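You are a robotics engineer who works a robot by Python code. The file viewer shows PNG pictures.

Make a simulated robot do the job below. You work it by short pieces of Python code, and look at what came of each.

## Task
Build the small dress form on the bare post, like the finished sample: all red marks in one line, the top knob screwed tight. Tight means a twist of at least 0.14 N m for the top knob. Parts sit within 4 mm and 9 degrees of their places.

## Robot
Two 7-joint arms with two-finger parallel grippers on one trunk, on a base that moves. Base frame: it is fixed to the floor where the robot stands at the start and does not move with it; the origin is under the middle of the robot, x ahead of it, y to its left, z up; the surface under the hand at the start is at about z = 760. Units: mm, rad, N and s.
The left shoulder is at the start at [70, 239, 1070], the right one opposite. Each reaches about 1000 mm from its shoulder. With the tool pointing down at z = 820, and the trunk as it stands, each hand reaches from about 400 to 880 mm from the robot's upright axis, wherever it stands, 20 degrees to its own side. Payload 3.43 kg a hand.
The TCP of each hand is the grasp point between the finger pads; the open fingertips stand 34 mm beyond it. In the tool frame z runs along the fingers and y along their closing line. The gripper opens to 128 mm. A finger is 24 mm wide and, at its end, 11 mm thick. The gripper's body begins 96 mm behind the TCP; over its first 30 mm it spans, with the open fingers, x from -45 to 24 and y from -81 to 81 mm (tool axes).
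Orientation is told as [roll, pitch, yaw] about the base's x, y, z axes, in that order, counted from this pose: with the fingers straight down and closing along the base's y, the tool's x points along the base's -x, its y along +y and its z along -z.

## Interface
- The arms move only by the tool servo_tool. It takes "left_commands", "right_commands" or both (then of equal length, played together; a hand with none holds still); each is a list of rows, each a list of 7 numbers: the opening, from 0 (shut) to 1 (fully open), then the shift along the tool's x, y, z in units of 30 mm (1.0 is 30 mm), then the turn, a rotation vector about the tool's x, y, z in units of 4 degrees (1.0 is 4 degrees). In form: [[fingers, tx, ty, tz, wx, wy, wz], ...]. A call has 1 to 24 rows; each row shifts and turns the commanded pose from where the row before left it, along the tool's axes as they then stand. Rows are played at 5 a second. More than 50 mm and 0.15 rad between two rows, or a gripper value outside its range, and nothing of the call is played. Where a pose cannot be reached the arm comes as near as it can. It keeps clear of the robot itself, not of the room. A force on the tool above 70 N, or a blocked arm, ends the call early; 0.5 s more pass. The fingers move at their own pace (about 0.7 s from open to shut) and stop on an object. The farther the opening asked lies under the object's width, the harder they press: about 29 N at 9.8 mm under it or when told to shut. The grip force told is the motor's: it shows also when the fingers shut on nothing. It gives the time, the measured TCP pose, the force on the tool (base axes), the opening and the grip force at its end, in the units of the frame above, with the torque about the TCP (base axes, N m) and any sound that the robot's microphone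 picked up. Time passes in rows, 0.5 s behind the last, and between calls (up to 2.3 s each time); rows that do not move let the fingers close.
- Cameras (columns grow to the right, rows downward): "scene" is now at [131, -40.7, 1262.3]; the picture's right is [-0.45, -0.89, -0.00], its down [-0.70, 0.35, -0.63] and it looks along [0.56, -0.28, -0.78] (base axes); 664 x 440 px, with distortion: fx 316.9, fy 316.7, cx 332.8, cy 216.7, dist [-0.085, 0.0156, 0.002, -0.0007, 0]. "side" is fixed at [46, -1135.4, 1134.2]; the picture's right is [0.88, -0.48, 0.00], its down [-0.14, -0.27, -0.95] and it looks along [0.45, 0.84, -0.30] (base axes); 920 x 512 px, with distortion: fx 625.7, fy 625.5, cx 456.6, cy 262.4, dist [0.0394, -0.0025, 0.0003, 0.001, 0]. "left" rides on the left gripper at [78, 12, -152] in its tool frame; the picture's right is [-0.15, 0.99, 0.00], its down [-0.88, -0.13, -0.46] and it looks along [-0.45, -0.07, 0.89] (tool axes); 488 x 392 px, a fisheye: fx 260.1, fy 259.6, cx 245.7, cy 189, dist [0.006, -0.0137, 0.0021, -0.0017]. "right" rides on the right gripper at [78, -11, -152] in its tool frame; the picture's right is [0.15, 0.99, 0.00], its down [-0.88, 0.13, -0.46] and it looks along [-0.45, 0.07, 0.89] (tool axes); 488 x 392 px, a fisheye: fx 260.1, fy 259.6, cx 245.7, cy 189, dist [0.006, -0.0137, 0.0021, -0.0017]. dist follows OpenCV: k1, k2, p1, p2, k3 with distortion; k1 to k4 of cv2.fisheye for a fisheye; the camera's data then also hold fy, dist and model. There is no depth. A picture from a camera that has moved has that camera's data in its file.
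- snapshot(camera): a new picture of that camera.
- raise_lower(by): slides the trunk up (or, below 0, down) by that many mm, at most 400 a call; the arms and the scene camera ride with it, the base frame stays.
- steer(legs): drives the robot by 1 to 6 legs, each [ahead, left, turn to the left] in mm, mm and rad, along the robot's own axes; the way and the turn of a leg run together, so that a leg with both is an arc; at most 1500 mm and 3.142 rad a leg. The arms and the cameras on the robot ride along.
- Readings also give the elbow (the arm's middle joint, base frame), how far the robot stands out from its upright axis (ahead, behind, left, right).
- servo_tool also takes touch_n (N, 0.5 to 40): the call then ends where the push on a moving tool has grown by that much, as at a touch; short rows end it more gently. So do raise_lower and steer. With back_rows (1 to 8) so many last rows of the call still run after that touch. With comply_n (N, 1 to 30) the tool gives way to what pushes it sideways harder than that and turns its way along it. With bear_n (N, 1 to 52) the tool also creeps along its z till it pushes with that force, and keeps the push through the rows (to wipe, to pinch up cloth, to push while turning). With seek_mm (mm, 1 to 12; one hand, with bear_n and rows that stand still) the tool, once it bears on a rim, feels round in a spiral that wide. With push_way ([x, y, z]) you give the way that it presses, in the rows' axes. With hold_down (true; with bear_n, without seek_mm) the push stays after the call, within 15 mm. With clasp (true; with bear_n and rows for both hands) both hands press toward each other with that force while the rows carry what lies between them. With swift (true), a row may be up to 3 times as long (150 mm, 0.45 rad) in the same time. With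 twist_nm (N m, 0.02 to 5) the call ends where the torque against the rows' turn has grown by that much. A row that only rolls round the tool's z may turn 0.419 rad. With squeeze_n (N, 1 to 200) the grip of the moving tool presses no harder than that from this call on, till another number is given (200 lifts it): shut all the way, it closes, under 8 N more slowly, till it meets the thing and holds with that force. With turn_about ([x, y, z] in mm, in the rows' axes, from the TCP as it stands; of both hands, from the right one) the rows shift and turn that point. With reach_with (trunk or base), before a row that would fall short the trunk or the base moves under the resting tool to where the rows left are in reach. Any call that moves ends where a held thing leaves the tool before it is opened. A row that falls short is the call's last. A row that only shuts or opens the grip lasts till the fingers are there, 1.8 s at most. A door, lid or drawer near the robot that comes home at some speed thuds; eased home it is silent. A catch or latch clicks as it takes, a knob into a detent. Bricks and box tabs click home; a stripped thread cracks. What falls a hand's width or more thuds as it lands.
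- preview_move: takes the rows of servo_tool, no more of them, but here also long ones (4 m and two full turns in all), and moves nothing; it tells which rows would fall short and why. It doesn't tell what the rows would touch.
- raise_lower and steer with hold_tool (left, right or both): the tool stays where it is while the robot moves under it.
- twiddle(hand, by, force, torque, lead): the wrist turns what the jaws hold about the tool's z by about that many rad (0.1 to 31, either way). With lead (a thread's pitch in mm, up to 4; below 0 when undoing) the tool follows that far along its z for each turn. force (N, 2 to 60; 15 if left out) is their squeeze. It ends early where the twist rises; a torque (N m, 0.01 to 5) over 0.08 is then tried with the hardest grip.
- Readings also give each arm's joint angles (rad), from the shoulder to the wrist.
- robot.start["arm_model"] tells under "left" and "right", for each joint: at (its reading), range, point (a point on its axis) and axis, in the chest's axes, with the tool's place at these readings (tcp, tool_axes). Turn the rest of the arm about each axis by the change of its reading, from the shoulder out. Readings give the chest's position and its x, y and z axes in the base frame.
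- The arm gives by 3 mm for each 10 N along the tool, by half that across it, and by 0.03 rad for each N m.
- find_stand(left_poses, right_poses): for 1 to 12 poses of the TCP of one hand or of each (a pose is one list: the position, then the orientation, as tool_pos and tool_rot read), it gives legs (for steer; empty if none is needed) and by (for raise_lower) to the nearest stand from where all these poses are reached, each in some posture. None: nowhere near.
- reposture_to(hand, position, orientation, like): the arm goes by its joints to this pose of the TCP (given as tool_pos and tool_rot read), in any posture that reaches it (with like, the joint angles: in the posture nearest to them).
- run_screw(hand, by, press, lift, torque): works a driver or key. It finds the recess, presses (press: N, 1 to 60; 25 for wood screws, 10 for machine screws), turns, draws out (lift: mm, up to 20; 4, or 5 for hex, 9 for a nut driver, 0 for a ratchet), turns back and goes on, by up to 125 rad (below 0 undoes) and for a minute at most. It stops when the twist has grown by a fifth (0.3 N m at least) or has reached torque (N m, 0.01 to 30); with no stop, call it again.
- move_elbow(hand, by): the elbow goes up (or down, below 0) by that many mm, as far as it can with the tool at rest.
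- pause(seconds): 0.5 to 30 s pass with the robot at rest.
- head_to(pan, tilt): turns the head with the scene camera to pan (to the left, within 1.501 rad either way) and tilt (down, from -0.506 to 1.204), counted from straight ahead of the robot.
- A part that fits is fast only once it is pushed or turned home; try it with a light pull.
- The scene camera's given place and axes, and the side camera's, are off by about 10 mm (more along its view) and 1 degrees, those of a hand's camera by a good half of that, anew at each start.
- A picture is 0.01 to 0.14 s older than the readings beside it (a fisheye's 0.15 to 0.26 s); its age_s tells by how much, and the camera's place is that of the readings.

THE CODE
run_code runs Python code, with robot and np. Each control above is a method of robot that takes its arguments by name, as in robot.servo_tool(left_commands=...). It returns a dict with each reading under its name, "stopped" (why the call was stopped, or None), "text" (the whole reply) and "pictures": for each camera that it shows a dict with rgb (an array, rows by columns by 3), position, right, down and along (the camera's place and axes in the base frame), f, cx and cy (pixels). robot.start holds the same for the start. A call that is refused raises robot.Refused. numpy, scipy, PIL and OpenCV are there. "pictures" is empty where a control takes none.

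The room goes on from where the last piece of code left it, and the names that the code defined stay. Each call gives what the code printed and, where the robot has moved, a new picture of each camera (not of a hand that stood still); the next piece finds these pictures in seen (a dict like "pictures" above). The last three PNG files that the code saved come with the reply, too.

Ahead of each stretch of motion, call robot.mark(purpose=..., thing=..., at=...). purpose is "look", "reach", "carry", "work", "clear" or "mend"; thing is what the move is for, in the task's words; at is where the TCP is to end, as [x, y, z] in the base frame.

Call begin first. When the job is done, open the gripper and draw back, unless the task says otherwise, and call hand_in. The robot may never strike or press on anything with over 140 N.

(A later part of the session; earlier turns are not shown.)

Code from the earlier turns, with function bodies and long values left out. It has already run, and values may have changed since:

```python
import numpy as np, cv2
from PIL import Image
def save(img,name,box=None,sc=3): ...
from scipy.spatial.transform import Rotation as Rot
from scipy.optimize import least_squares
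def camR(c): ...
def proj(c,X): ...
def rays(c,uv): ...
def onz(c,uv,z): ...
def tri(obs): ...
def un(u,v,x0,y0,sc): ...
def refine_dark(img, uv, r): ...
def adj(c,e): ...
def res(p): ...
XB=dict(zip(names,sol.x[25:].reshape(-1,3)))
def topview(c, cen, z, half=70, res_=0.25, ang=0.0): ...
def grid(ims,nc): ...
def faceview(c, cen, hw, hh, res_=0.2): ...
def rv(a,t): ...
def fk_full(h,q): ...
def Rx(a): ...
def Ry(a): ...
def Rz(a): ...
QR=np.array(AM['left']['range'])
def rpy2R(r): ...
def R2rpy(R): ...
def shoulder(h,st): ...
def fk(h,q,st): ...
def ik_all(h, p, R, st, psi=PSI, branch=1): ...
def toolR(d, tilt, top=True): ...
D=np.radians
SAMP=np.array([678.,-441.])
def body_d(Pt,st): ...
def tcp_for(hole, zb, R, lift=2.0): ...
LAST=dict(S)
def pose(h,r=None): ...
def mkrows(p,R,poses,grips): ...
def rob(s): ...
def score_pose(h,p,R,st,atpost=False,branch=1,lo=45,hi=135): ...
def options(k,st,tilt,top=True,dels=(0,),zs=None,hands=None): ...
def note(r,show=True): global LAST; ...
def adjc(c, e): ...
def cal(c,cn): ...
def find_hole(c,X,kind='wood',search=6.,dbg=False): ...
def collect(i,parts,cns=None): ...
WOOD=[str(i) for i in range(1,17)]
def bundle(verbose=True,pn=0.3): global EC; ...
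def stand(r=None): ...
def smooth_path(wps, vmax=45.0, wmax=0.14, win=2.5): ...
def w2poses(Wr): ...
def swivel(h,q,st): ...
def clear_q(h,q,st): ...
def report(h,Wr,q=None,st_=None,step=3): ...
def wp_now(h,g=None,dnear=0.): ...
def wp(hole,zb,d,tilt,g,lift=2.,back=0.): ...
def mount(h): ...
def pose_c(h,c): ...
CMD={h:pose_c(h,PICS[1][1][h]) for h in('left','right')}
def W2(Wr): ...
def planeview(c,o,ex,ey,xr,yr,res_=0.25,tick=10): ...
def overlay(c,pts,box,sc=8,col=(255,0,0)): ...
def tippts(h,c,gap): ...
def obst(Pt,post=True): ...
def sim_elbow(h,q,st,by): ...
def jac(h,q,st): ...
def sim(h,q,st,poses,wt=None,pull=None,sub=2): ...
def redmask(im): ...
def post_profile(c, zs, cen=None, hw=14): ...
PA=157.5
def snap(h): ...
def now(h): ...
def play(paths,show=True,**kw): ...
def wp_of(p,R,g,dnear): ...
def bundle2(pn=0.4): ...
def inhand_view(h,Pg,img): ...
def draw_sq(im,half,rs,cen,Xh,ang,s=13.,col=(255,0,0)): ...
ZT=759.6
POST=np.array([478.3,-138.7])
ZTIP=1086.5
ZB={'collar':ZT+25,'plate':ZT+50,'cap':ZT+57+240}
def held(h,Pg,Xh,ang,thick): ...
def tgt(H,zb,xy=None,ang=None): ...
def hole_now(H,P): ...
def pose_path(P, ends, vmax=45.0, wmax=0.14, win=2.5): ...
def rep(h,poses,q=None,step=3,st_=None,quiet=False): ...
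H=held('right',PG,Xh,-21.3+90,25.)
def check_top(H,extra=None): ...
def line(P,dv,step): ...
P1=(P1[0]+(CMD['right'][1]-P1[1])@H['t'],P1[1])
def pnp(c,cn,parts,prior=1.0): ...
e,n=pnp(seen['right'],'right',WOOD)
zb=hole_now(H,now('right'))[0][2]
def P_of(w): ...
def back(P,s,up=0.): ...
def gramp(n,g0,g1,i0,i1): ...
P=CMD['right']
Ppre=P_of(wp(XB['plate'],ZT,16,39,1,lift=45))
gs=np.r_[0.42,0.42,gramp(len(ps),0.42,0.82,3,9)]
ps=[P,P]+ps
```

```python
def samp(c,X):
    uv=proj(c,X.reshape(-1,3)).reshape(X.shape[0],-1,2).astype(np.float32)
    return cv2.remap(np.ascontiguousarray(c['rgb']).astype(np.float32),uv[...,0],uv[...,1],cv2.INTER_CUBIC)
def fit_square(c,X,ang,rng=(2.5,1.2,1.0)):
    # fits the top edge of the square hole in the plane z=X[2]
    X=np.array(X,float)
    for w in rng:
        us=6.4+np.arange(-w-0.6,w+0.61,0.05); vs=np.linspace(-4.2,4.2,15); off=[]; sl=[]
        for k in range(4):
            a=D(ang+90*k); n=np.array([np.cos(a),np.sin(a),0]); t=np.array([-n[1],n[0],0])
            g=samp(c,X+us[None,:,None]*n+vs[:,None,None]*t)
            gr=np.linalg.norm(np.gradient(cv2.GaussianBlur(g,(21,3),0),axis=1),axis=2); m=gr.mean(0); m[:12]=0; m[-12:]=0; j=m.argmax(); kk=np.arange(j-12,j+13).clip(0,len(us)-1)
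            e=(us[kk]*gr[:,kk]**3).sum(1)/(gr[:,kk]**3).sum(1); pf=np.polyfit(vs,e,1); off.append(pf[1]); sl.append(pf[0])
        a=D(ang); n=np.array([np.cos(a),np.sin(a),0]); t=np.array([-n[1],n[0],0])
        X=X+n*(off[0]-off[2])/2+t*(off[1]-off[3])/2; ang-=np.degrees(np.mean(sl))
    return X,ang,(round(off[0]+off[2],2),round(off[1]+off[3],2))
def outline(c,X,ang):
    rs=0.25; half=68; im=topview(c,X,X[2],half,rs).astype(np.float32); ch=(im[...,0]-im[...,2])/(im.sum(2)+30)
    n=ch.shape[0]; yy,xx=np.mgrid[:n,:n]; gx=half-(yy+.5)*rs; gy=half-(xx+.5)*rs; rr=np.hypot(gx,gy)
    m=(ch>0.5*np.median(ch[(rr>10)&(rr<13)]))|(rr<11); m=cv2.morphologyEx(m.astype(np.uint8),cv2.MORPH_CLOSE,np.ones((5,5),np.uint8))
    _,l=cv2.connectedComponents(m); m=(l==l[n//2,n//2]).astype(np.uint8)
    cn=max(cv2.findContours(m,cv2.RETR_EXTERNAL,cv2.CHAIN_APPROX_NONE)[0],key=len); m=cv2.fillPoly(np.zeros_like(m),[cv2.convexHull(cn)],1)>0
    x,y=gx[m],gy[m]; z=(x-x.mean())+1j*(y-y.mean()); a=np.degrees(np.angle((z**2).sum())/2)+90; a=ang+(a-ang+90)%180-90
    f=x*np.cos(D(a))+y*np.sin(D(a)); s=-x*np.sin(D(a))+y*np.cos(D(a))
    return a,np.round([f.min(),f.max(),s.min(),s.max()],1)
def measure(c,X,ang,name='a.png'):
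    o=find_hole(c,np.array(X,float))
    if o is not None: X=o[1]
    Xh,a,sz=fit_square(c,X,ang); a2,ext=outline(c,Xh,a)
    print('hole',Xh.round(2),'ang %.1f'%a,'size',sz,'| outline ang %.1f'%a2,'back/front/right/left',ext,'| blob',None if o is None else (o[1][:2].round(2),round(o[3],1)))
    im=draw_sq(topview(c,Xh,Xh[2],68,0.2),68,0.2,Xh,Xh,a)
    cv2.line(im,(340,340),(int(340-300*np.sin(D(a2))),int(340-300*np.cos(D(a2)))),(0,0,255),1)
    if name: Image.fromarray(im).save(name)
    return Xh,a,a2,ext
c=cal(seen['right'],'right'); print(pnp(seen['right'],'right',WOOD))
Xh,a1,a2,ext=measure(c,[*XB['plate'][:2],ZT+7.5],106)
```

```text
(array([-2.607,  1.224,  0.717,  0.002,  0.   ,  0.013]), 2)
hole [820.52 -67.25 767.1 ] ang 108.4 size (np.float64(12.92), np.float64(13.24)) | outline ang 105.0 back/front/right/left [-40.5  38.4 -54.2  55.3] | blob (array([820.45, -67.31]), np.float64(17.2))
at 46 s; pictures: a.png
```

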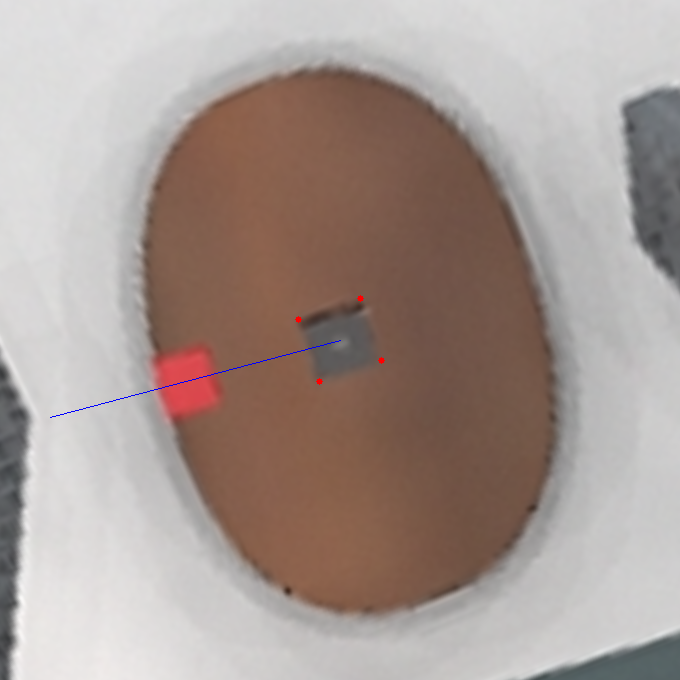

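```python
def grasp_pose(Xh,am,ext,d,tilt,lift,zb=None):
    f=np.array([np.cos(D(am)),np.sin(D(am))]); cen=Xh[:2]+f*(ext[0]+ext[1])/2
    return P_of(wp(cen,ZT if zb is None else zb,d,tilt,1,lift=lift))
def rel(h,P):
    # pose to command so that the hand, as it reads now, gets to P
    pc,Rc=now(h); return (CMD[h][0]+P[0]-pc,P[1]@Rc.T@CMD[h][1])
Pg=rel('right',grasp_pose(Xh,a2,ext,a2-90,39,1.2))
ps=pose_path(CMD['right'],[(Pg[0]+[0,0,15],Pg[1]),Pg],vmax=[12,5],win=1.5)
robot.mark(purpose='reach',thing='dark base plate',at=Pg[0].round().tolist())
r=play({'right':(ps,gramp(len(ps),0.82,0.72,0,4))},touch_n=4)
def tipcheck(h,name='b.png'):
    P=now(h); cs=cal(snap('side'),'side'); g=LAST[h+'_finger_gap']
    pts=np.array([P[0]+P[1]@np.array([x,s*(g/2+e),34]) for s in(-1,1) for x in(12,-12) for e in(0,11)]); print('lowest',pts[:,2].min().round(1))
    uv=proj(cs,pts).mean(0).astype(int); Image.fromarray(overlay(cs,pts,(uv[0]-55,uv[1]-35,uv[0]+55,uv[1]+25),12)).save(name)
tipcheck('right')
```

```text
right t 48.8 pos [804.5 -73.2 795.2] err [-1.4 -1.6  1.7] rd [0.3 1.8 0.1] rot [-0.33  0.03 -0.05] F [0.6, -0.2, -0.2] T [0.04, 0.02, -0.04] gap 92.7 0.1 
   q [1.141, 0.003, -1.574, 1.091, -2.375, 0.794, 0.679] sw 78 chest z 1238.0
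lowest 760.9
at 49 s; pictures: scene, right, side, b.png
```

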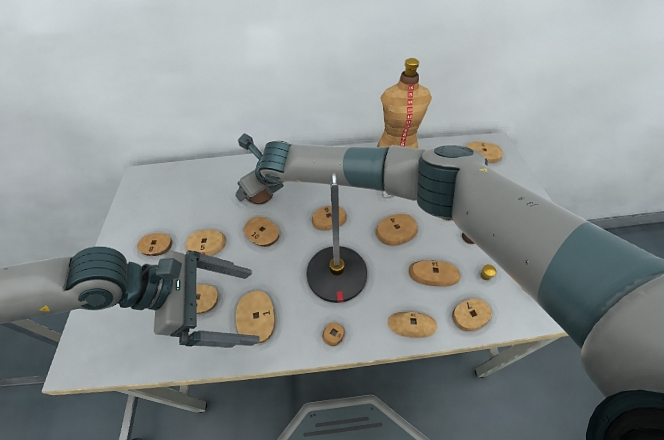

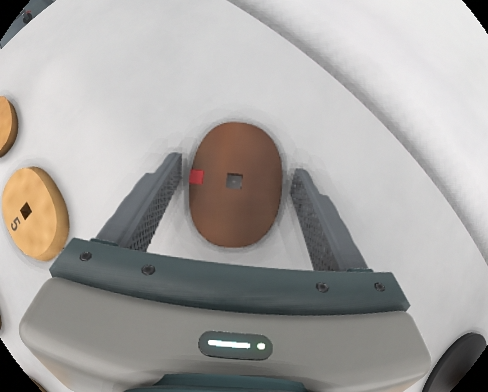

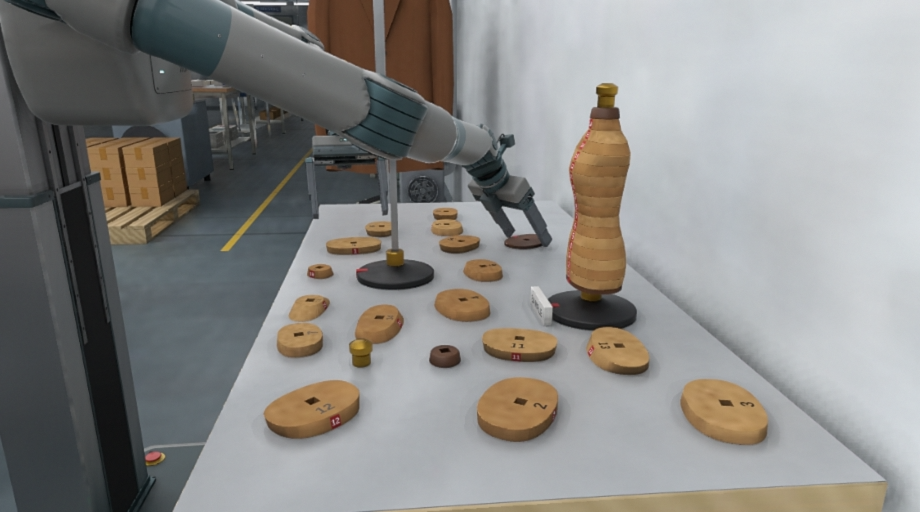

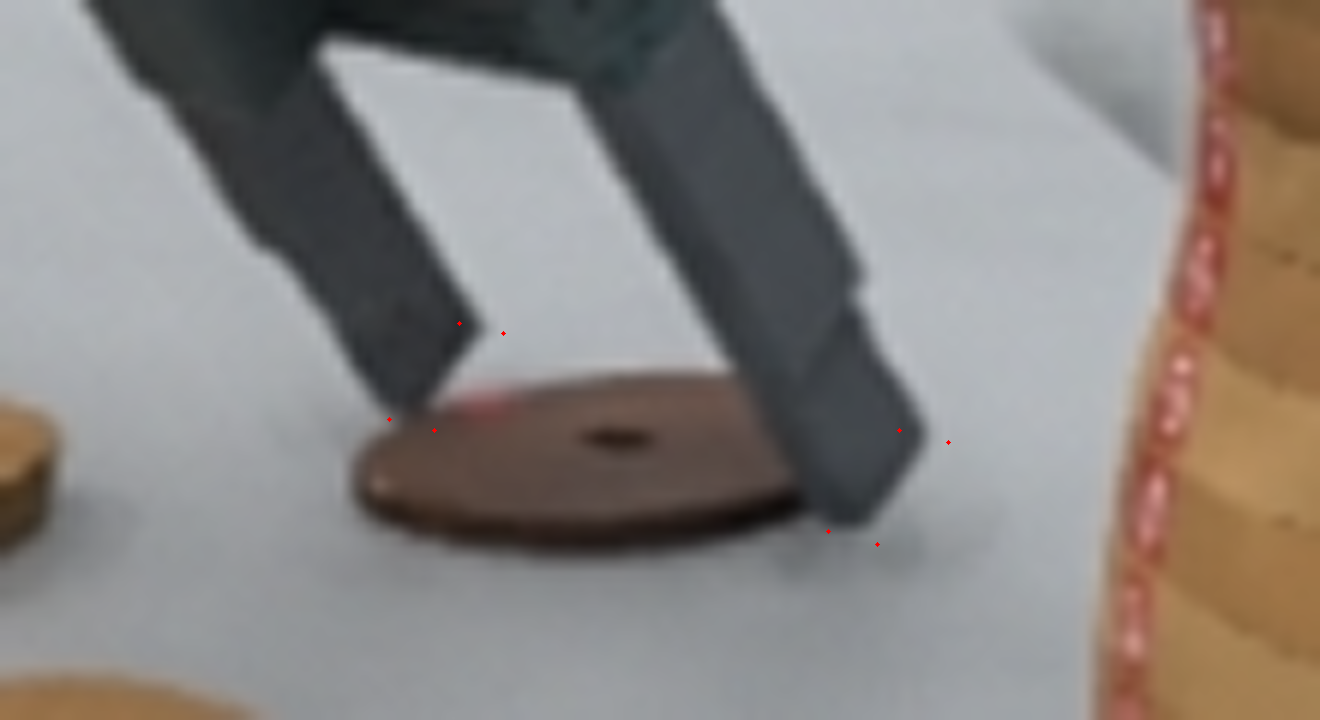

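```python
c=cal(seen['right'],'right')
Xh,a1,a2,ext=measure(c,[*Xh[:2],ZT+7.5-2],105,None)
Pg=rel('right',grasp_pose(Xh,a2,ext,a2-90,39,1.0,zb=ZT-2)); print(Pg[0]-CMD['right'][0])
r=play({'right':([((Pg[0]+CMD['right'][0])/2,Pg[1]),Pg],[0.72,0.72])},touch_n=3)
if r['stopped']: r=play({'right':([(CMD['right'][0]+[0,0,0.8],CMD['right'][1])],[0.72])})
r=play({'right':([CMD['right']],[0.])},squeeze_n=15)
cs=snap('right'); PG=pose_c('right',cs); zlow=(PG[0]+PG[1]@np.array([-12,0,34]))[2]; print('lowest',zlow)
Xh,a1,a2,ext=measure(cal(cs,'right'),[*Xh[:2],ZT+7.5-2],105)
```

```text
hole [818.15 -68.69 765.1 ] ang 104.6 size (np.float64(13.47), np.float64(13.43)) | outline ang 105.7 back/front/right/left [-40.8  38.9 -54.9  55.9] | blob (array([818.68, -68.11]), np.float64(13.2))
[-0.563 -0.433 -2.617]
right t 49.7 pos [803.4 -70.8 792. ] err [-1.9  1.2  1.1] rd [ 0.9 -0.3  1.6] rot [-0.2  -0.24 -0.01] F [1.1, -0.7, 2.3] T [0.02, -0.08, -0.02] gap 92.6 0.0 
   q [1.138, 0.007, -1.574, 1.086, -2.361, 0.773, 0.653] sw 78 chest z 1238.0
right t 50.9 pos [804.2 -72.1 794.1] err [-1.1 -0.1  3.2] rd [-0.3  1.1 -0.4] rot [-0.24 -0.07  0.3 ] F [-0.4, -0.8, 1.9] T [-0.01, -0.02, 0.02] gap 77.1 13.4 
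   q [1.14, 0.009, -1.574, 1.084, -2.353, 0.773, 0.644] sw 79 chest z 1238.0
lowest 760.1016089715133
hole [818.72 -66.68 765.1 ] ang 105.5 size (np.float64(13.64), np.float64(13.12)) | outline ang 105.8 back/front/right/left [-41.2  39.1 -55.4  56.2] | blob None
at 51 s; pictures: scene, right, side, a.png
```

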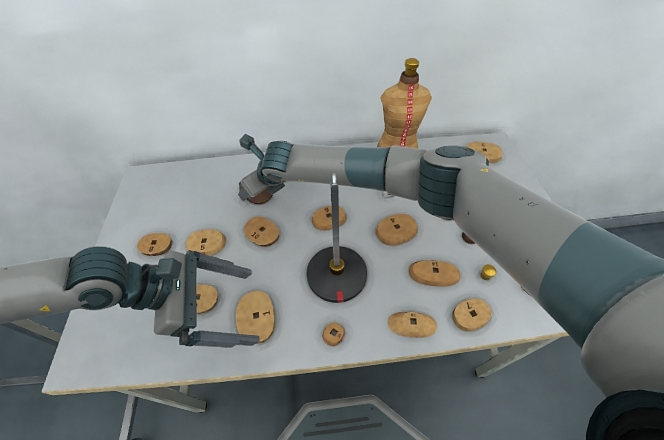

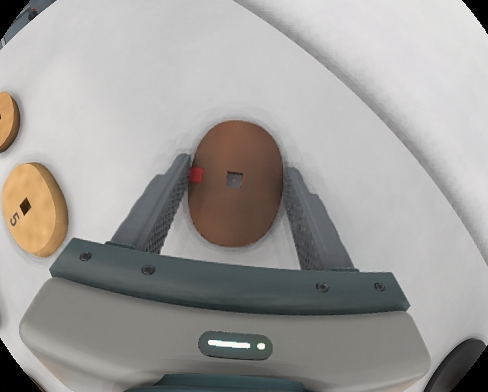

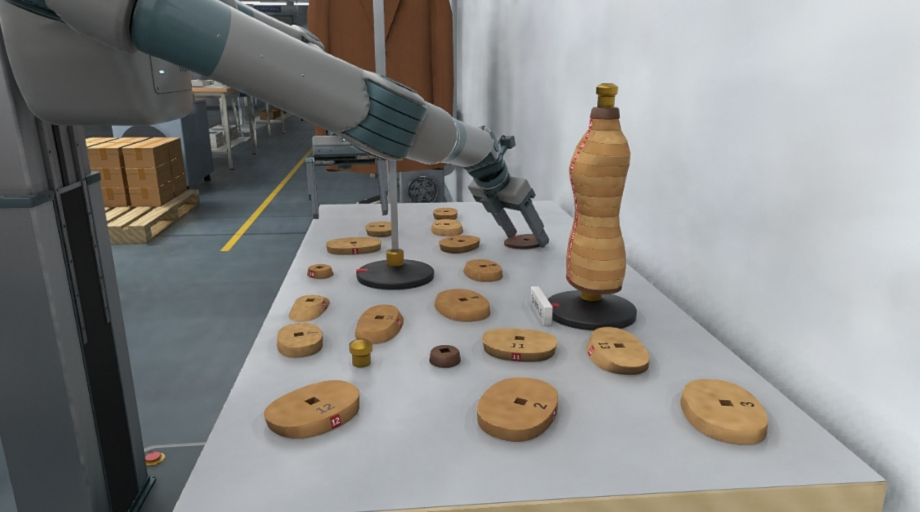

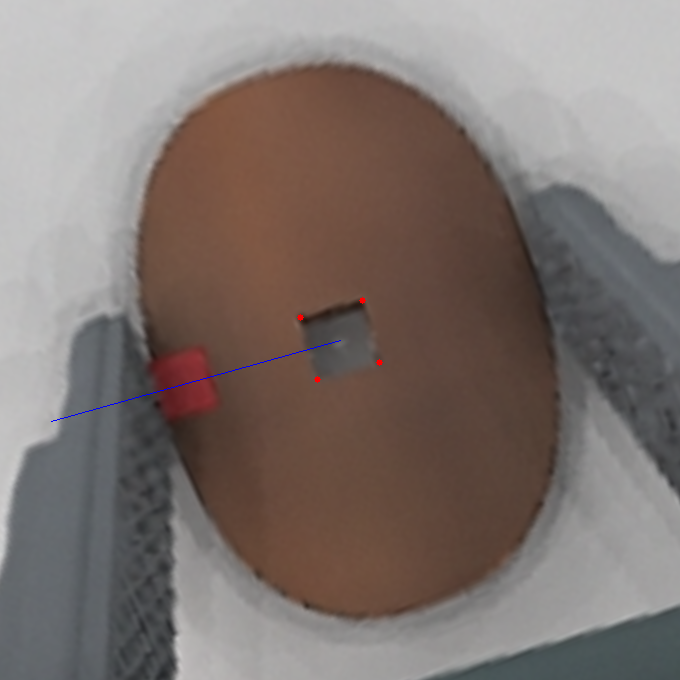

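```python
Xh,a1,a2,ext=measure(cal(cs,'right'),[*Xh[:2],zlow+7.3],105,None)
H=held('right',PG,Xh,105.6,7.3); H['img']=cs['rgb']
STACK=ZT+50
def held_clear(H,ps):
    an=np.linspace(0,2*np.pi,24,endpoint=False); out=[]
    for P in ps:
        hb=P[0]+P[1]@H['t']-np.array([0,0,H['th']]); rad=H.get('rad',58)
        dp=np.hypot(max(np.linalg.norm(hb[:2]-POST)-rad-8,0),max(hb[2]-ZTIP,0)); ds=np.hypot(max(np.linalg.norm(hb[:2]-SAMP)-rad-62,0),max(hb[2]-1105,0)); out.append((dp,ds))
    return np.array(out)
def gate(h,ps,arm=20,hand=15,H=None,q=None,verbose=False):
    st_=stand(); Q=sim(h,LAST[h+'_joint angles'] if q is None else q,st_,ps); cl=np.array([clear_q(h,x[:7],st_) for x in Q])
    mg=np.minimum(Q[:,:7]-QR[:,0],QR[:,1]-Q[:,:7]).min(0)
    hc=held_clear(H,ps).min(0) if H else np.array([99,99])
    n=len(ps); k=int(np.ceil(n/24)); idx=sorted(set(list(range(k-1,n,k))+[n-1]))[-24:]
    pv=robot.preview_move(**{h+'_commands':mkrows(*CMD[h],[ps[i] for i in idx],[0.5]*len(idx))})['text'] if q is None else 'every row'
    ok=cl[:,0].min()>=arm and cl[:,1].min()>=hand and Q[:,7].max()<0.01 and hc.min()>4 and pv.startswith('every row')
    print('rows',n,'clear arm/hand',cl.min(0).round(),'at',cl.argmin(0),'held',hc.round(),'e %.3f'%Q[:,7].max(),'margins',mg.round(2),'sw %.0f'%swivel(h,Q[-1,:7],st_),'|',pv,'| OK' if ok else '| NOT OK')
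    if verbose or not ok: rep(h,ps,q)
    return ok
P=CMD['right']; Pt=tgt(H,ZTIP+8)
ps=pose_path(P,[(P[0]+[0,0,60],P[1]),tgt(H,ZTIP+22,POST+[115,-5],PA-12),tgt(H,ZTIP+20,POST+[20,0],PA),Pt],vmax=[25,45,40,15])
if gate('right',ps,H=H):
    robot.mark(purpose='carry',thing='dark base plate',at=Pt[0].round().tolist())
    r=play({'right':(ps,[0]*len(ps))})
def true_pose(h,c,parts):
    o=pnp(c,h,parts,prior=2.0); P=pose_c(h,c)
    if o is None: return P,0
    e,n=o; cc=cal(c,h); dR=Rot.from_rotvec(e[3:]).as_matrix()
    return (cc['position']+e[:3]+dR@(P[0]-cc['position']),dR@P[1]),n
def check_top(H,parts):
    h=H['h']; c=snap(h); P,n=true_pose(h,c,parts); hb,an,ti=hole_now(H,P); print('n',n,'hole bottom',hb.round(2),'off',(hb[:2]-POST).round(2),'ang %.1f'%an,'tilt',ti.round(2),'raw off',(hole_now(H,pose_c(h,c))[0][:2]-POST).round(2))
    ims=[]
    for cn in('scene','side'):
        cc=cal(snap(cn),cn); im=faceview(cc,(*POST,ZTIP+8),66,45,0.2); im[::3,330]=(255,0,0); ims.append(im)
    cv_=inhand_view(h,H['Pg'],c['rgb']); im=draw_sq(topview(cv_,H['Xh'],H['Xh'][2],18,0.08),18,0.08,H['Xh'],H['Xh'],H['ang']); ims.append(im)
    n=min(i.shape[0] for i in ims); Image.fromarray(np.hstack([i[:n] for i in ims])).save('a.png'); return P
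LEFT=list(WOOD)
P=check_top(H,LEFT)
```

```text
hole [818.15 -66.8  767.4 ] ang 105.4 size (np.float64(13.44), np.float64(12.99)) | outline ang 105.8 back/front/right/left [-40.7  38.7 -54.8  55.6] | blob None
rows 18 clear arm/hand [33. 33.] at [ 0 13] held [  8. 192.] e 0.000 margins [1.4  0.41 0.99 0.32 0.53 0.89 2.35] sw 80 | every row is in reach | OK
right t 54.8 pos [ 471.5 -152.3 1130. ] err [-2.4  0.6  1.5] rd [0.4 0.  1.6] rot [-0.13 -0.21 -0.14] F [-1.1, -0.6, -1.6] T [-0.01, -0.01, 0.02] gap 77.1 14.0 
   q [1.56, 0.756, -1.314, 2.204, -1.353, 1.1, -0.127] sw 81 chest z 1237.9
n 4 hole bottom [ 477.45 -138.15 1097.88] off [-0.85  0.55] ang 157.3 tilt [-0.24  0.12] raw off [-2.24  0.54]
at 55 s; pictures: scene, right, side, a.png
```

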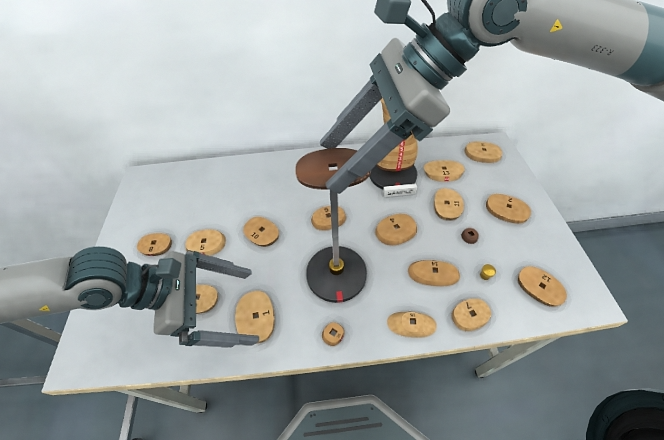

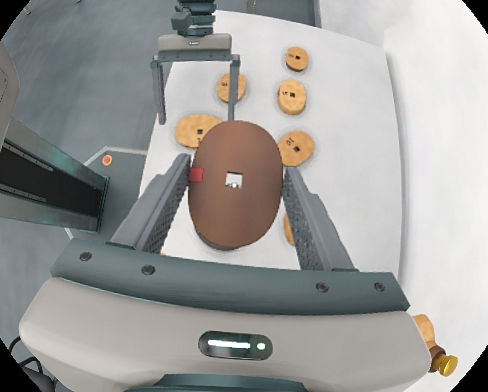

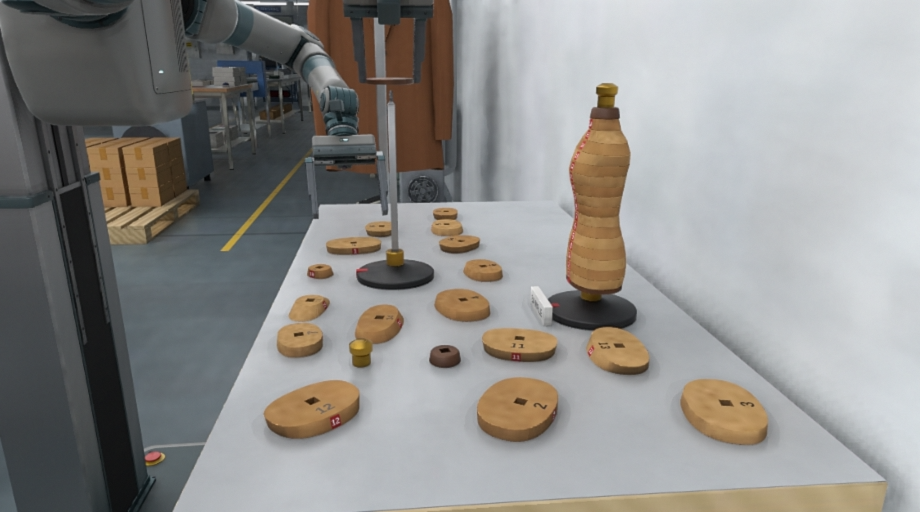

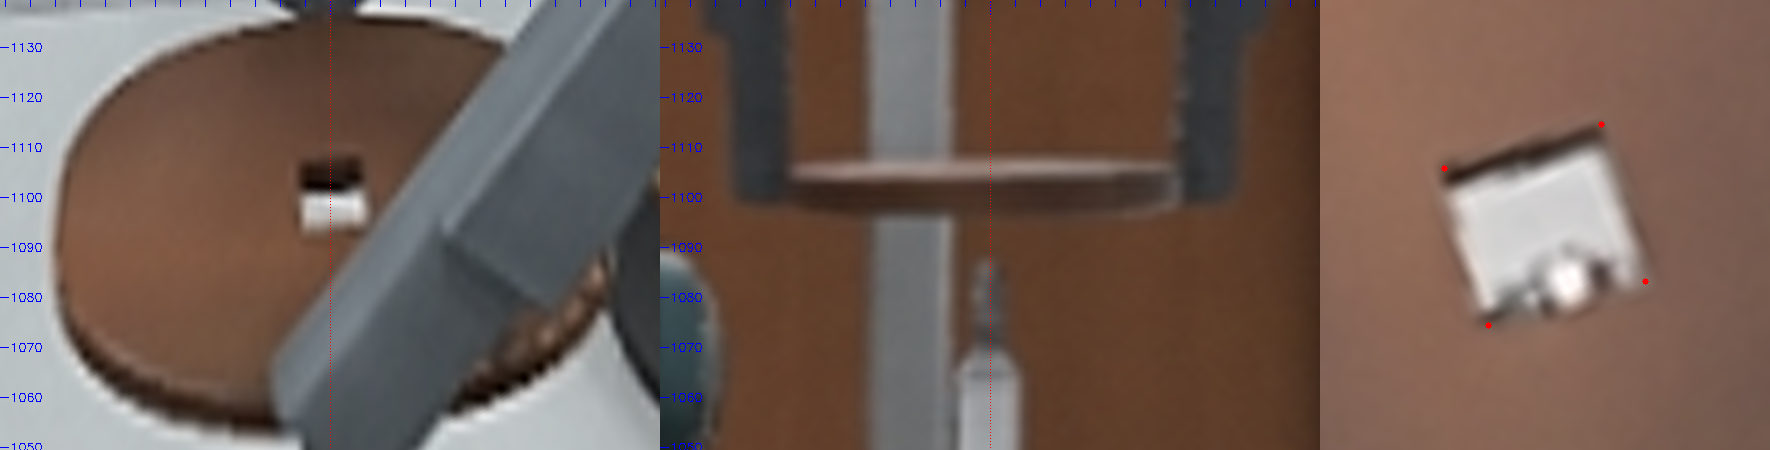

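```python
def thread(H,corr,zb0,seat,what,dang=0.,vfast=13,touch=8):
    # corr: xy shift; zb0: present height of the part's underside; seat: height where it will rest
    h=H['h']; P=CMD[h]; R=Rz(D(dang))@P[1]; P1=(P[0]+np.array([corr[0],corr[1],-3])+(P[1]-R)@H['t'],R)
    z1=max(ZTIP-24-min(H['th'],15)-3,seat-4); ps=[P1]+line(P1,[0,0,z1-zb0+3],5)
    robot.mark(purpose='carry',thing=what,at=(P1[0]+[0,0,seat-zb0+3]).round().tolist())
    r=play({h:(ps,[0]*len(ps))},touch_n=touch)
    if r['stopped'] or z1<=seat-3.9: return r
    P=CMD[h]
    if z1-seat>40:
        ps=pose_path(P,[(P[0]+[0,0,seat+7-z1],P[1])],vmax=vfast,win=2); r=play({h:(ps,[0]*len(ps))}); z1=seat+7
        if r['stopped'] or np.linalg.norm(r[h+'_ft_force'])>12: print('force!'); return r
    ps=line(CMD[h],[0,0,seat-5-z1],4); r=play({h:(ps,[0]*len(ps))},touch_n=4)
    return r
cv_=inhand_view('right',H['Pg'],seen['right']['rgb']); Xa=H['Xh']+np.array([-4.6,-1.85,0]); d_=Xa-cv_['position']; Xt=Xa+d_/-d_[2]*19.5
print('stud rel. to hole',(Rz(D(PA-H['ang']))@(Xt-H['Xh'])).round(2))
ps=line(CMD['right'],[0,0,-290],20)
if gate('right',ps):
    r=thread(H,(1.15,-0.5),1097.9,ZB['plate'],'dark base plate')
    print(hole_now(H,true_pose('right',snap('right'),LEFT)[0]))
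```

```text
stud rel. to hole [  0.68  -0.86 -19.5 ]
rows 15 clear arm/hand [57. 29.] at [14 14] held [99 99] e 0.000 margins [1.45 1.14 0.99 0.3  1.04 0.93 2.65] sw 87 | every row is in reach | OK
right t 57.4 pos [ 473.9 -153.9 1084.6] err [-1.2 -0.4  1.8] rd [1.2 1.4 1.6] rot [-0.24 -0.39 -0.22] F [1.3, -0.3, 0.5] T [-0.03, -0.05, -0.05] gap 77.1 14.0 
   q [1.477, 0.763, -1.353, 2.22, -1.45, 1.058, -0.143] sw 82 chest z 1237.9
right t 62.0 pos [ 473.6 -153.5  848.1] err [-1.5 -0.   1. ] rd [0.6 0.9 0.1] rot [ 0.27 -0.33  0.04] F [4.2, 1.3, 1.7] T [0.08, -0.16, -0.09] gap 77.1 13.8 
   q [1.094, 0.745, -1.56, 2.061, -1.822, 0.798, -0.339] sw 86 chest z 1237.6
right t 63.2 pos [ 474.1 -155.5  842.2] err [-1.  -2.1  7.1] rd [1.  1.7 0.7] rot [ 0.27 -0.33 -0.05] F [1.5, -0.4, -1.5] T [-0.03, -0.03, -0.02] gap 77.1 14.0 
   q [1.082, 0.744, -1.56, 2.049, -1.824, 0.792, -0.351] sw 86 chest z 1237.4
NOTE stopped in row 3 (right hand): the force on the tool changed by as much as was asked; the commanded pose now lies on the row's line, as far along as the tool got {'stopped in row 3 (right hand)': "the force on the tool changed by as much as was asked; the commanded pose now lies on the row's line, as far along as the tool got"}
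(array([ 477.552, -138.246,  807.422]), np.float64(157.59313761045735), array([-0.43 , -0.468]))
at 63 s; pictures: scene, right, side
```

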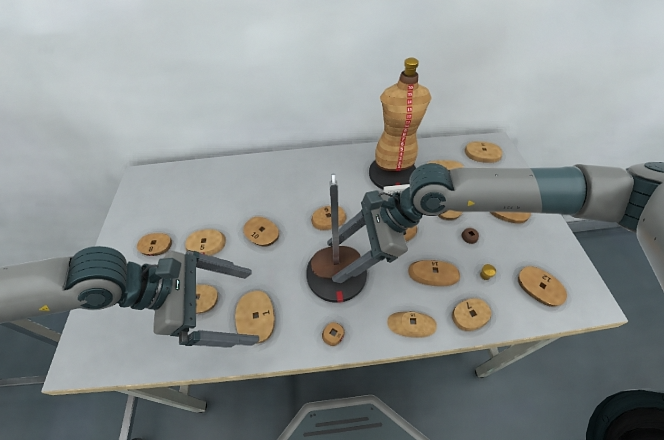

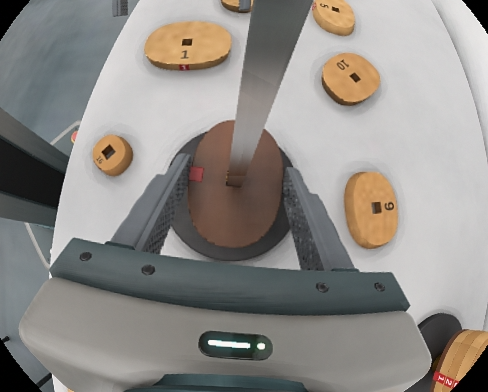

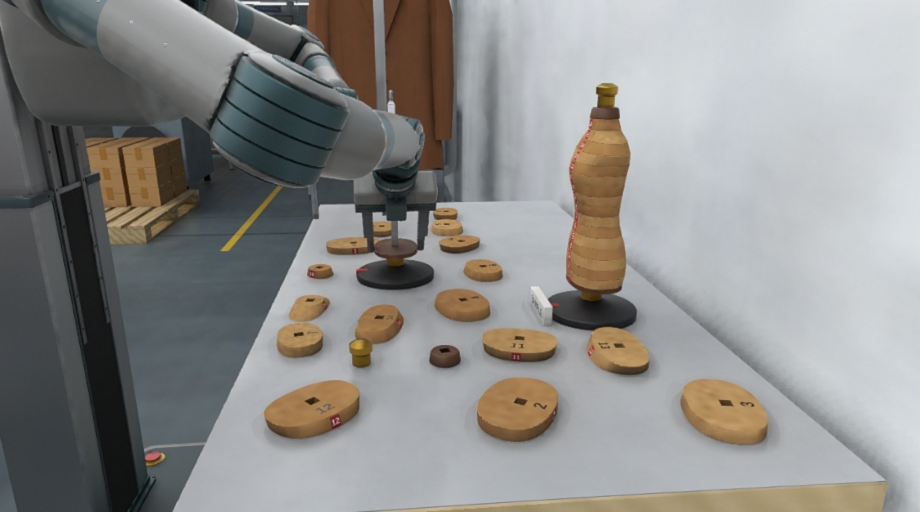

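```python
def contour(c,X):
    rs=0.25; half=68; im=topview(c,X,X[2],half,rs).astype(np.float32); ch=(im[...,0]-im[...,2])/(im.sum(2)+30)
    n=ch.shape[0]; yy,xx=np.mgrid[:n,:n]; rr=np.hypot(half-(yy+.5)*rs,half-(xx+.5)*rs)
    m=(ch>0.5*np.median(ch[(rr>10)&(rr<13)]))|(rr<11); m=cv2.morphologyEx(m.astype(np.uint8),cv2.MORPH_CLOSE,np.ones((5,5),np.uint8))
    _,l=cv2.connectedComponents(m); m=(l==l[n//2,n//2]).astype(np.uint8)
    cn=max(cv2.findContours(m,cv2.RETR_EXTERNAL,cv2.CHAIN_APPROX_NONE)[0],key=len)[:,0,:]
    return np.stack([half-(cn[:,1]+.5)*rs,half-(cn[:,0]+.5)*rs],1)
def grip_centre(c,Xh,d):
    C=contour(c,Xh); f=np.array([np.cos(D(d)),np.sin(D(d))]); s=np.array([-f[1],f[0]]); u=C@f; v=C@s
    ul=u[v>v.max()-1.2].mean(); ur=u[v<v.min()+1.2].mean()
    print('width %.1f'%(v.max()-v.min()),'contact along',round(ul,1),round(ur,1),'across',round((v.max()+v.min())/2,1))
    return Xh[:2]+f*(ul+ur)/2+s*(v.max()+v.min())/2,v.max()-v.min()
def true_cam(h,c,parts):
    o=pnp(c,h,parts,prior=2.0); cc=cal(c,h)
    return cc if o is None else adj(cc,o[0])
c=snap('left'); Ptrue,n=true_pose('left',c,LEFT); print(n,Ptrue[0]-CMD['left'][0],np.degrees(Rot.from_matrix(Ptrue[1]@CMD['left'][1].T).as_rotvec()))
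ct=true_cam('left',c,LEFT)
Xh,a1,a2,ext=measure(ct,XB['1'],255); cen,w=grip_centre(ct,Xh,a2); print(XB['1'],cen)
P=CMD['right']; Ppre=P_of(wp(XB['2'],ZT,35,39,1,lift=50))
psR=pose_path(P,[back(P,95,5),Ppre],vmax=[30,45]); gate('right',psR,verbose=True)
q=sim('right',LAST['right_joint angles'],stand(),psR)[-1,:7]
c_=[wp(XB['2'],ZT,35,39,1,lift=50),wp(XB['2'],ZT,35,39,1),wp(XB['2'],ZT+70,35,39,0.),wp(POST+[-40,-110],1105,67.5,39,0.),wp(POST,1100,67.5,39,0.),wp(POST,830,67.5,39,0.)]
report('right',smooth_path(c_),q)
```

```text
4 [-0.79   1.531  0.097] [ 0.036 -0.227  0.051]
hole [470.19  62.46 774.51] ang 254.6 size (np.float64(12.64), np.float64(12.56)) | outline ang 254.4 back/front/right/left [-43.8  38.1 -56.6  56.6] | blob (array([470.27,  62.26]), np.float64(-15.5))
width 113.1 contact along -1.3 0.3 across -0.0
[470.226  62.266 774.507] [470.294  62.915]
rows 16 clear arm/hand [64. 36.] at [0 0] held [99 99] e 0.000 margins [1.79 1.16 1.01 0.38 1.06 1.14 1.7 ] sw 102 | every row is in reach | OK
0 [ 473. -159.  847.] [ 1.09  0.76 -1.56  2.05 -1.8   0.79 -0.37] e0.000 sw87 [64. 36.]
3 [ 456. -203.  902.] [ 1.17  0.88 -1.52  2.13 -1.65  0.84 -0.44] e0.000 sw88 [111.  77.]
6 [ 440. -311.  903.] [ 1.15  1.09 -1.48  2.06 -1.48  0.82 -0.65] e0.000 sw93 [185. 129.]
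9 [ 425. -440.  880.] [ 1.08  1.24 -1.45  1.87 -1.27  0.79 -0.92] e0.000 sw98 [216. 112.]
12 [ 410. -569.  857.] [ 1.02  1.29 -1.4   1.58 -1.06  0.82 -1.17] e0.000 sw101 [283. 194.]
15 [ 401. -642.  844.] [ 0.99  1.27 -1.37  1.36 -0.95  0.87 -1.3 ] e0.000 sw102 [330. 257.]
rows 16 min clear arm/hand [64. 36.] max e 0.000 limit margin [1.79 1.16 1.01 0.38 1.06 1.14 1.7 ] end sw 102
0 [ 401. -642.  834.] [35. 39.] [ 0.97  1.26 -1.37  1.35 -0.94  0.86 -1.32] e0.000 sw103 [330. 257.]
3 [ 402. -630.  859.] [36. 39.] [ 1.01  1.29 -1.38  1.42 -0.98  0.87 -1.26] e0.000 sw101 [322. 250.]
6 [ 410. -537.  942.] [44. 39.] [ 1.15  1.35 -1.37  1.74 -1.12  0.94 -1.01] e0.000 sw95 [267. 170.]
9 [ 419. -431. 1018.] [53. 39.] [ 1.28  1.3  -1.32  1.98 -1.2   1.05 -0.78] e0.000 sw88 [236. 116.]
12 [ 427. -326. 1095.] [62. 39.] [ 1.43  1.16 -1.27  2.13 -1.19  1.15 -0.55] e0.000 sw81 [251. 137.]
15 [ 450. -214. 1139.] [67. 39.] [ 1.54  0.91 -1.27  2.19 -1.23  1.15 -0.29] e0.000 sw79 [191.  90.]
18 [ 473. -153. 1071.] [67. 39.] [ 1.46  0.77 -1.38  2.22 -1.47  1.04 -0.15] e0.000 sw82 [97. 72.]
21 [ 473. -153.  940.] [67. 39.] [ 1.24  0.77 -1.5   2.17 -1.71  0.9  -0.23] e0.000 sw85 [57. 38.]
24 [ 473. -153.  866.] [67. 39.] [ 1.13  0.75 -1.56  2.09 -1.81  0.82 -0.3 ] e0.000 sw86 [57. 29.]
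at 63 s; pictures: scene, side, a.png
```

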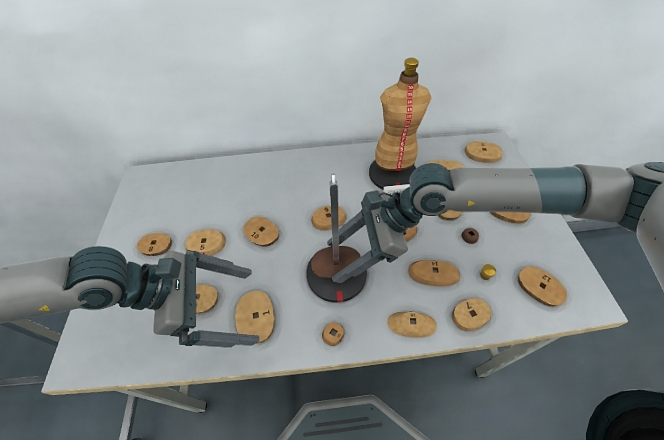

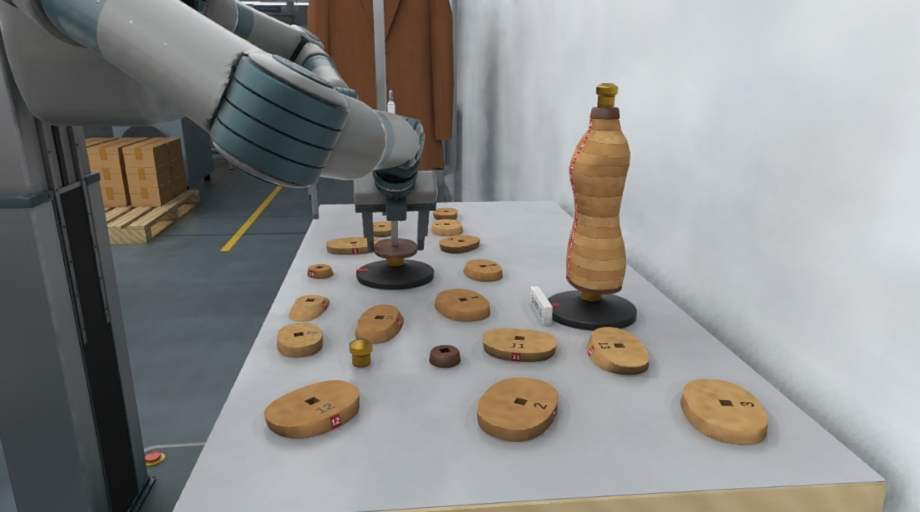

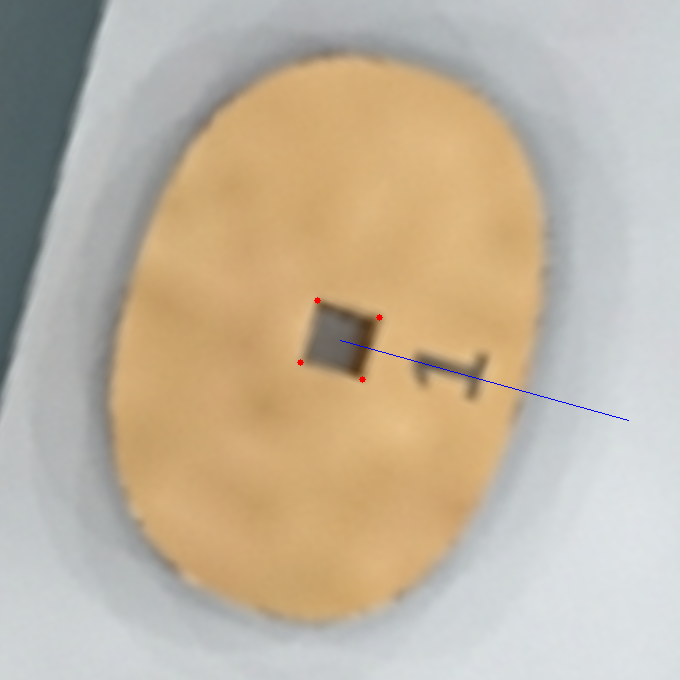

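```python
def cmd_for(h,Ptrue,Pgoal):
    return (CMD[h][0]+Pgoal[0]-Ptrue[0],Pgoal[1]@Ptrue[1].T@CMD[h][1])
Goal=P_of(wp(cen,ZT,a2,39,1,lift=3)); Pg=cmd_for('left',Ptrue,Goal)
psL=pose_path(CMD['left'],[(Pg[0]+[0,0,25],Pg[1]),Pg],vmax=[18,8],win=2)
P=CMD['right']; gs=np.r_[0.8,0.8,np.full(len(psR),0.85)]; psR2=[P,P]+psR
robot.mark(purpose='reach',thing='slice 1 (left hand); the right lets go of the plate and goes to slice 2',at=Pg[0].round().tolist())
r=play({'right':(psR2,gs),'left':(psL,[1]*len(psL))})
def close_on(h,k,Goal,Xh,ang,sq=15,th=15.):
    r=play({h:([CMD[h]],[0.])},squeeze_n=sq)
    c=snap(h); Pm,n=true_pose(h,c,[x for x in LEFT if x!=k]); print('pnp',n,(Pm[0]-Goal[0]).round(2))
    cv_=inhand_view(h,Goal,c['rgb']); X2,a1,a2,ext=measure(cv_,[Xh[0],Xh[1],ZT+th],ang)
    H=held(h,Goal,X2,a2,th); H['a1']=a1; H['rad']=float(np.abs(ext).max()); H['img']=c['rgb']; return H
H=close_on('left','1',Goal,Xh,a2); LEFT.remove('1')
```

```text
right t 68.1 pos [ 401.8 -640.5  848. ] err [0.6 1.5 4.5] rd [-1.4  1.1  0.6] rot [-0.42  0.14  0.26] F [0.2, 0.1, 0.2] T [0.01, -0.02, -0.02] gap 108.9 0.1 
   q [0.984, 1.279, -1.358, 1.391, -0.981, 0.862, -1.274] sw 102 chest z 1238.1
left t 68.1 pos [475.1  76.4 799.3] err [-0.   0.5  2.8] rd [ 0.6  1.8 -0.3] rot [ 0.14 -0.06  0.23] F [0.1, 0.1, -1.3] T [0.01, -0.01, -0.01] gap 128.0 0.0 
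   q [1.068, 1.11, -1.829, 2.236, -2.03, 0.525, -0.291] sw 107 chest z 1238.1
left t 69.5 pos [475.   76.3 799.1] err [-0.1  0.4  2.6] rd [ 0.7  1.8 -0.3] rot [ 0.15 -0.15  0.17] F [-0.4, 0.3, 1.5] T [-0.01, -0.04, 0.0] gap 112.2 14.2 
   q [1.068, 1.11, -1.829, 2.236, -2.03, 0.525, -0.291] sw 107 chest z 1238.1
pnp 3 [ 0.32 -0.36  1.16]
hole [469.34  63.78 774.6 ] ang 253.0 size (np.float64(12.59), np.float64(12.54)) | outline ang 254.0 back/front/right/left [-43.7  37.6 -56.9  56.8] | blob (array([469.33,  63.6 ]), np.float64(-15.5))
at 70 s; pictures: scene, right, left, side, a.png
```

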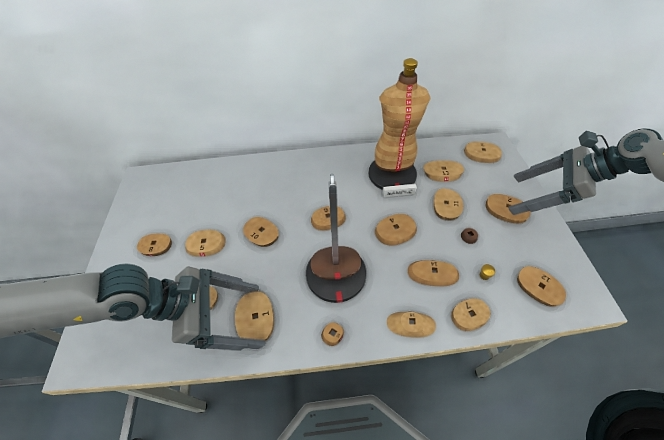

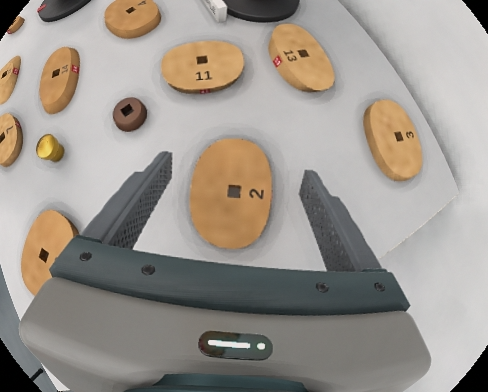

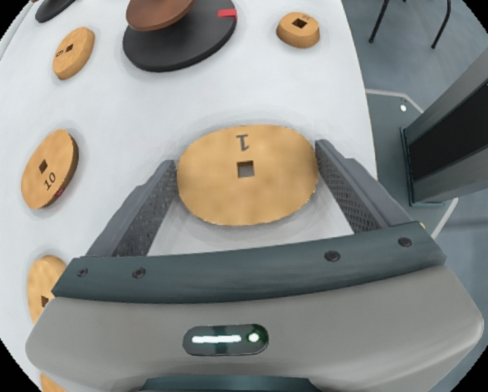

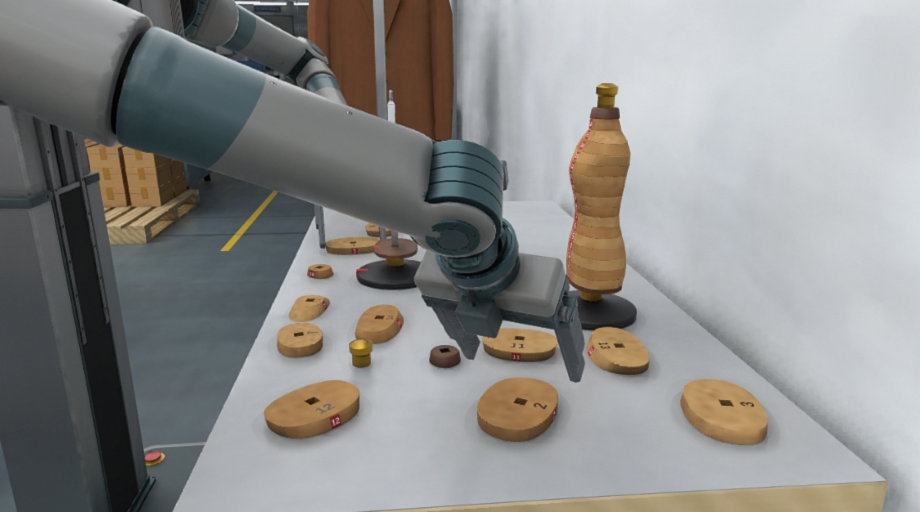

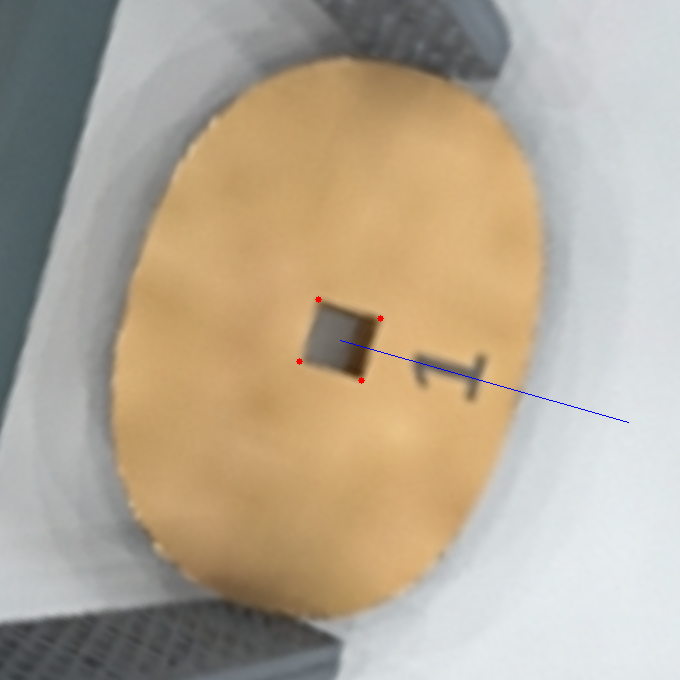

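```python
def close_on(h,k,Goal,Xh,ang,sq=15,th=15.,grip=True):
    if grip: r=play({h:([CMD[h]],[0.])},squeeze_n=sq)
    c=snap(h); Pm,n=true_pose(h,c,[x for x in LEFT if x!=k]); print('pnp',n,(Pm[0]-Goal[0]).round(2))
    G=(Goal[0]+np.array([0,0,0.7*np.clip(Pm[0][2]-Goal[0][2],-2,2) if n>=3 else 0]),Goal[1])
    cv_=inhand_view(h,G,c['rgb']); X2,a1,a2,ext=measure(cv_,[Xh[0],Xh[1],ZT+th],ang,'b.png')
    H=held(h,G,X2,a2,th); H['a1']=a1; H['rad']=float(np.abs(ext).max()); H['img']=c['rgb']; return H
H=close_on('left','1',Goal,Xh,254.2,grip=False)
def cmd_off(h):
    P,n=true_pose(h,snap(h),LEFT); return CMD[h][0]-P[0],CMD[h][1]@P[1].T
def carry(H,vias,what,lift=60,dry=False,off=None,**kw):
    h=H['h']; P=CMD[h]; dp,dR=off or cmd_off(h); dp=np.array(dp)
    sh=lambda Q:(Q[0]+dp,Q[1])
    ends=[(P[0]+[0,0,lift],P[1])]+[sh(tgt(H,z,POST+np.array(xy),PA+da)) for xy,z,da in vias]+[sh(tgt(H,ZTIP+8))]
    ps=pose_path(P,ends,vmax=[28]+[45]*len(vias)+[14])
    ok=gate(h,ps,H=H,verbose=dry,**kw)
    if dry: rep(h,line(ps[-1],[0,0,H['seat']-ZTIP-8],40),sim(h,LAST[h+'_joint angles'],stand(),ps)[-1,:7])
    if ok and not dry:
        robot.mark(purpose='carry',thing=what,at=ps[-1][0].round().tolist())
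        r=play({h:(ps,[0]*len(ps))}); return check_top(H,LEFT)
H['seat']=ZB['1']
P=carry(H,[((5,125),ZTIP+24,25),((3,20),ZTIP+20,2)],'slice 1')
```

```text
pnp 3 [ 0.3  -0.38  1.14]
hole [469.33  63.55 774.6 ] ang 253.0 size (np.float64(12.6), np.float64(12.57)) | outline ang 254.0 back/front/right/left [-43.9  37.8 -57.2  57. ] | blob (array([469.31,  63.36]), np.float64(-15.5))
rows 19 clear arm/hand [145.  25.] at [18 13] held [  7. 242.] e 0.000 margins [1.28 0.58 0.73 0.19 0.86 0.16 1.22] sw 90 | every row is in reach | OK
left t 74.2 pos [ 488.9 -146.9 1134.3] err [-3.1 -0.5  3.2] rd [ 0.1  1.7 -1.6] rot [ 0.49 -0.11  0.05] F [-0.2, 0.0, -0.5] T [0.02, -0.04, 0.0] gap 112.2 14.2 
   q [1.677, 0.182, -1.513, 1.422, -0.813, 1.84, -1.756] sw 90 chest z 1238.1
n 4 hole bottom [ 475.54 -141.4  1094.83] off [-2.76 -2.7 ] ang 157.6 tilt [-0.08 -0.43] raw off [-2.53 -1.34]
at 74 s; pictures: scene, left, side, b.png, a.png
```

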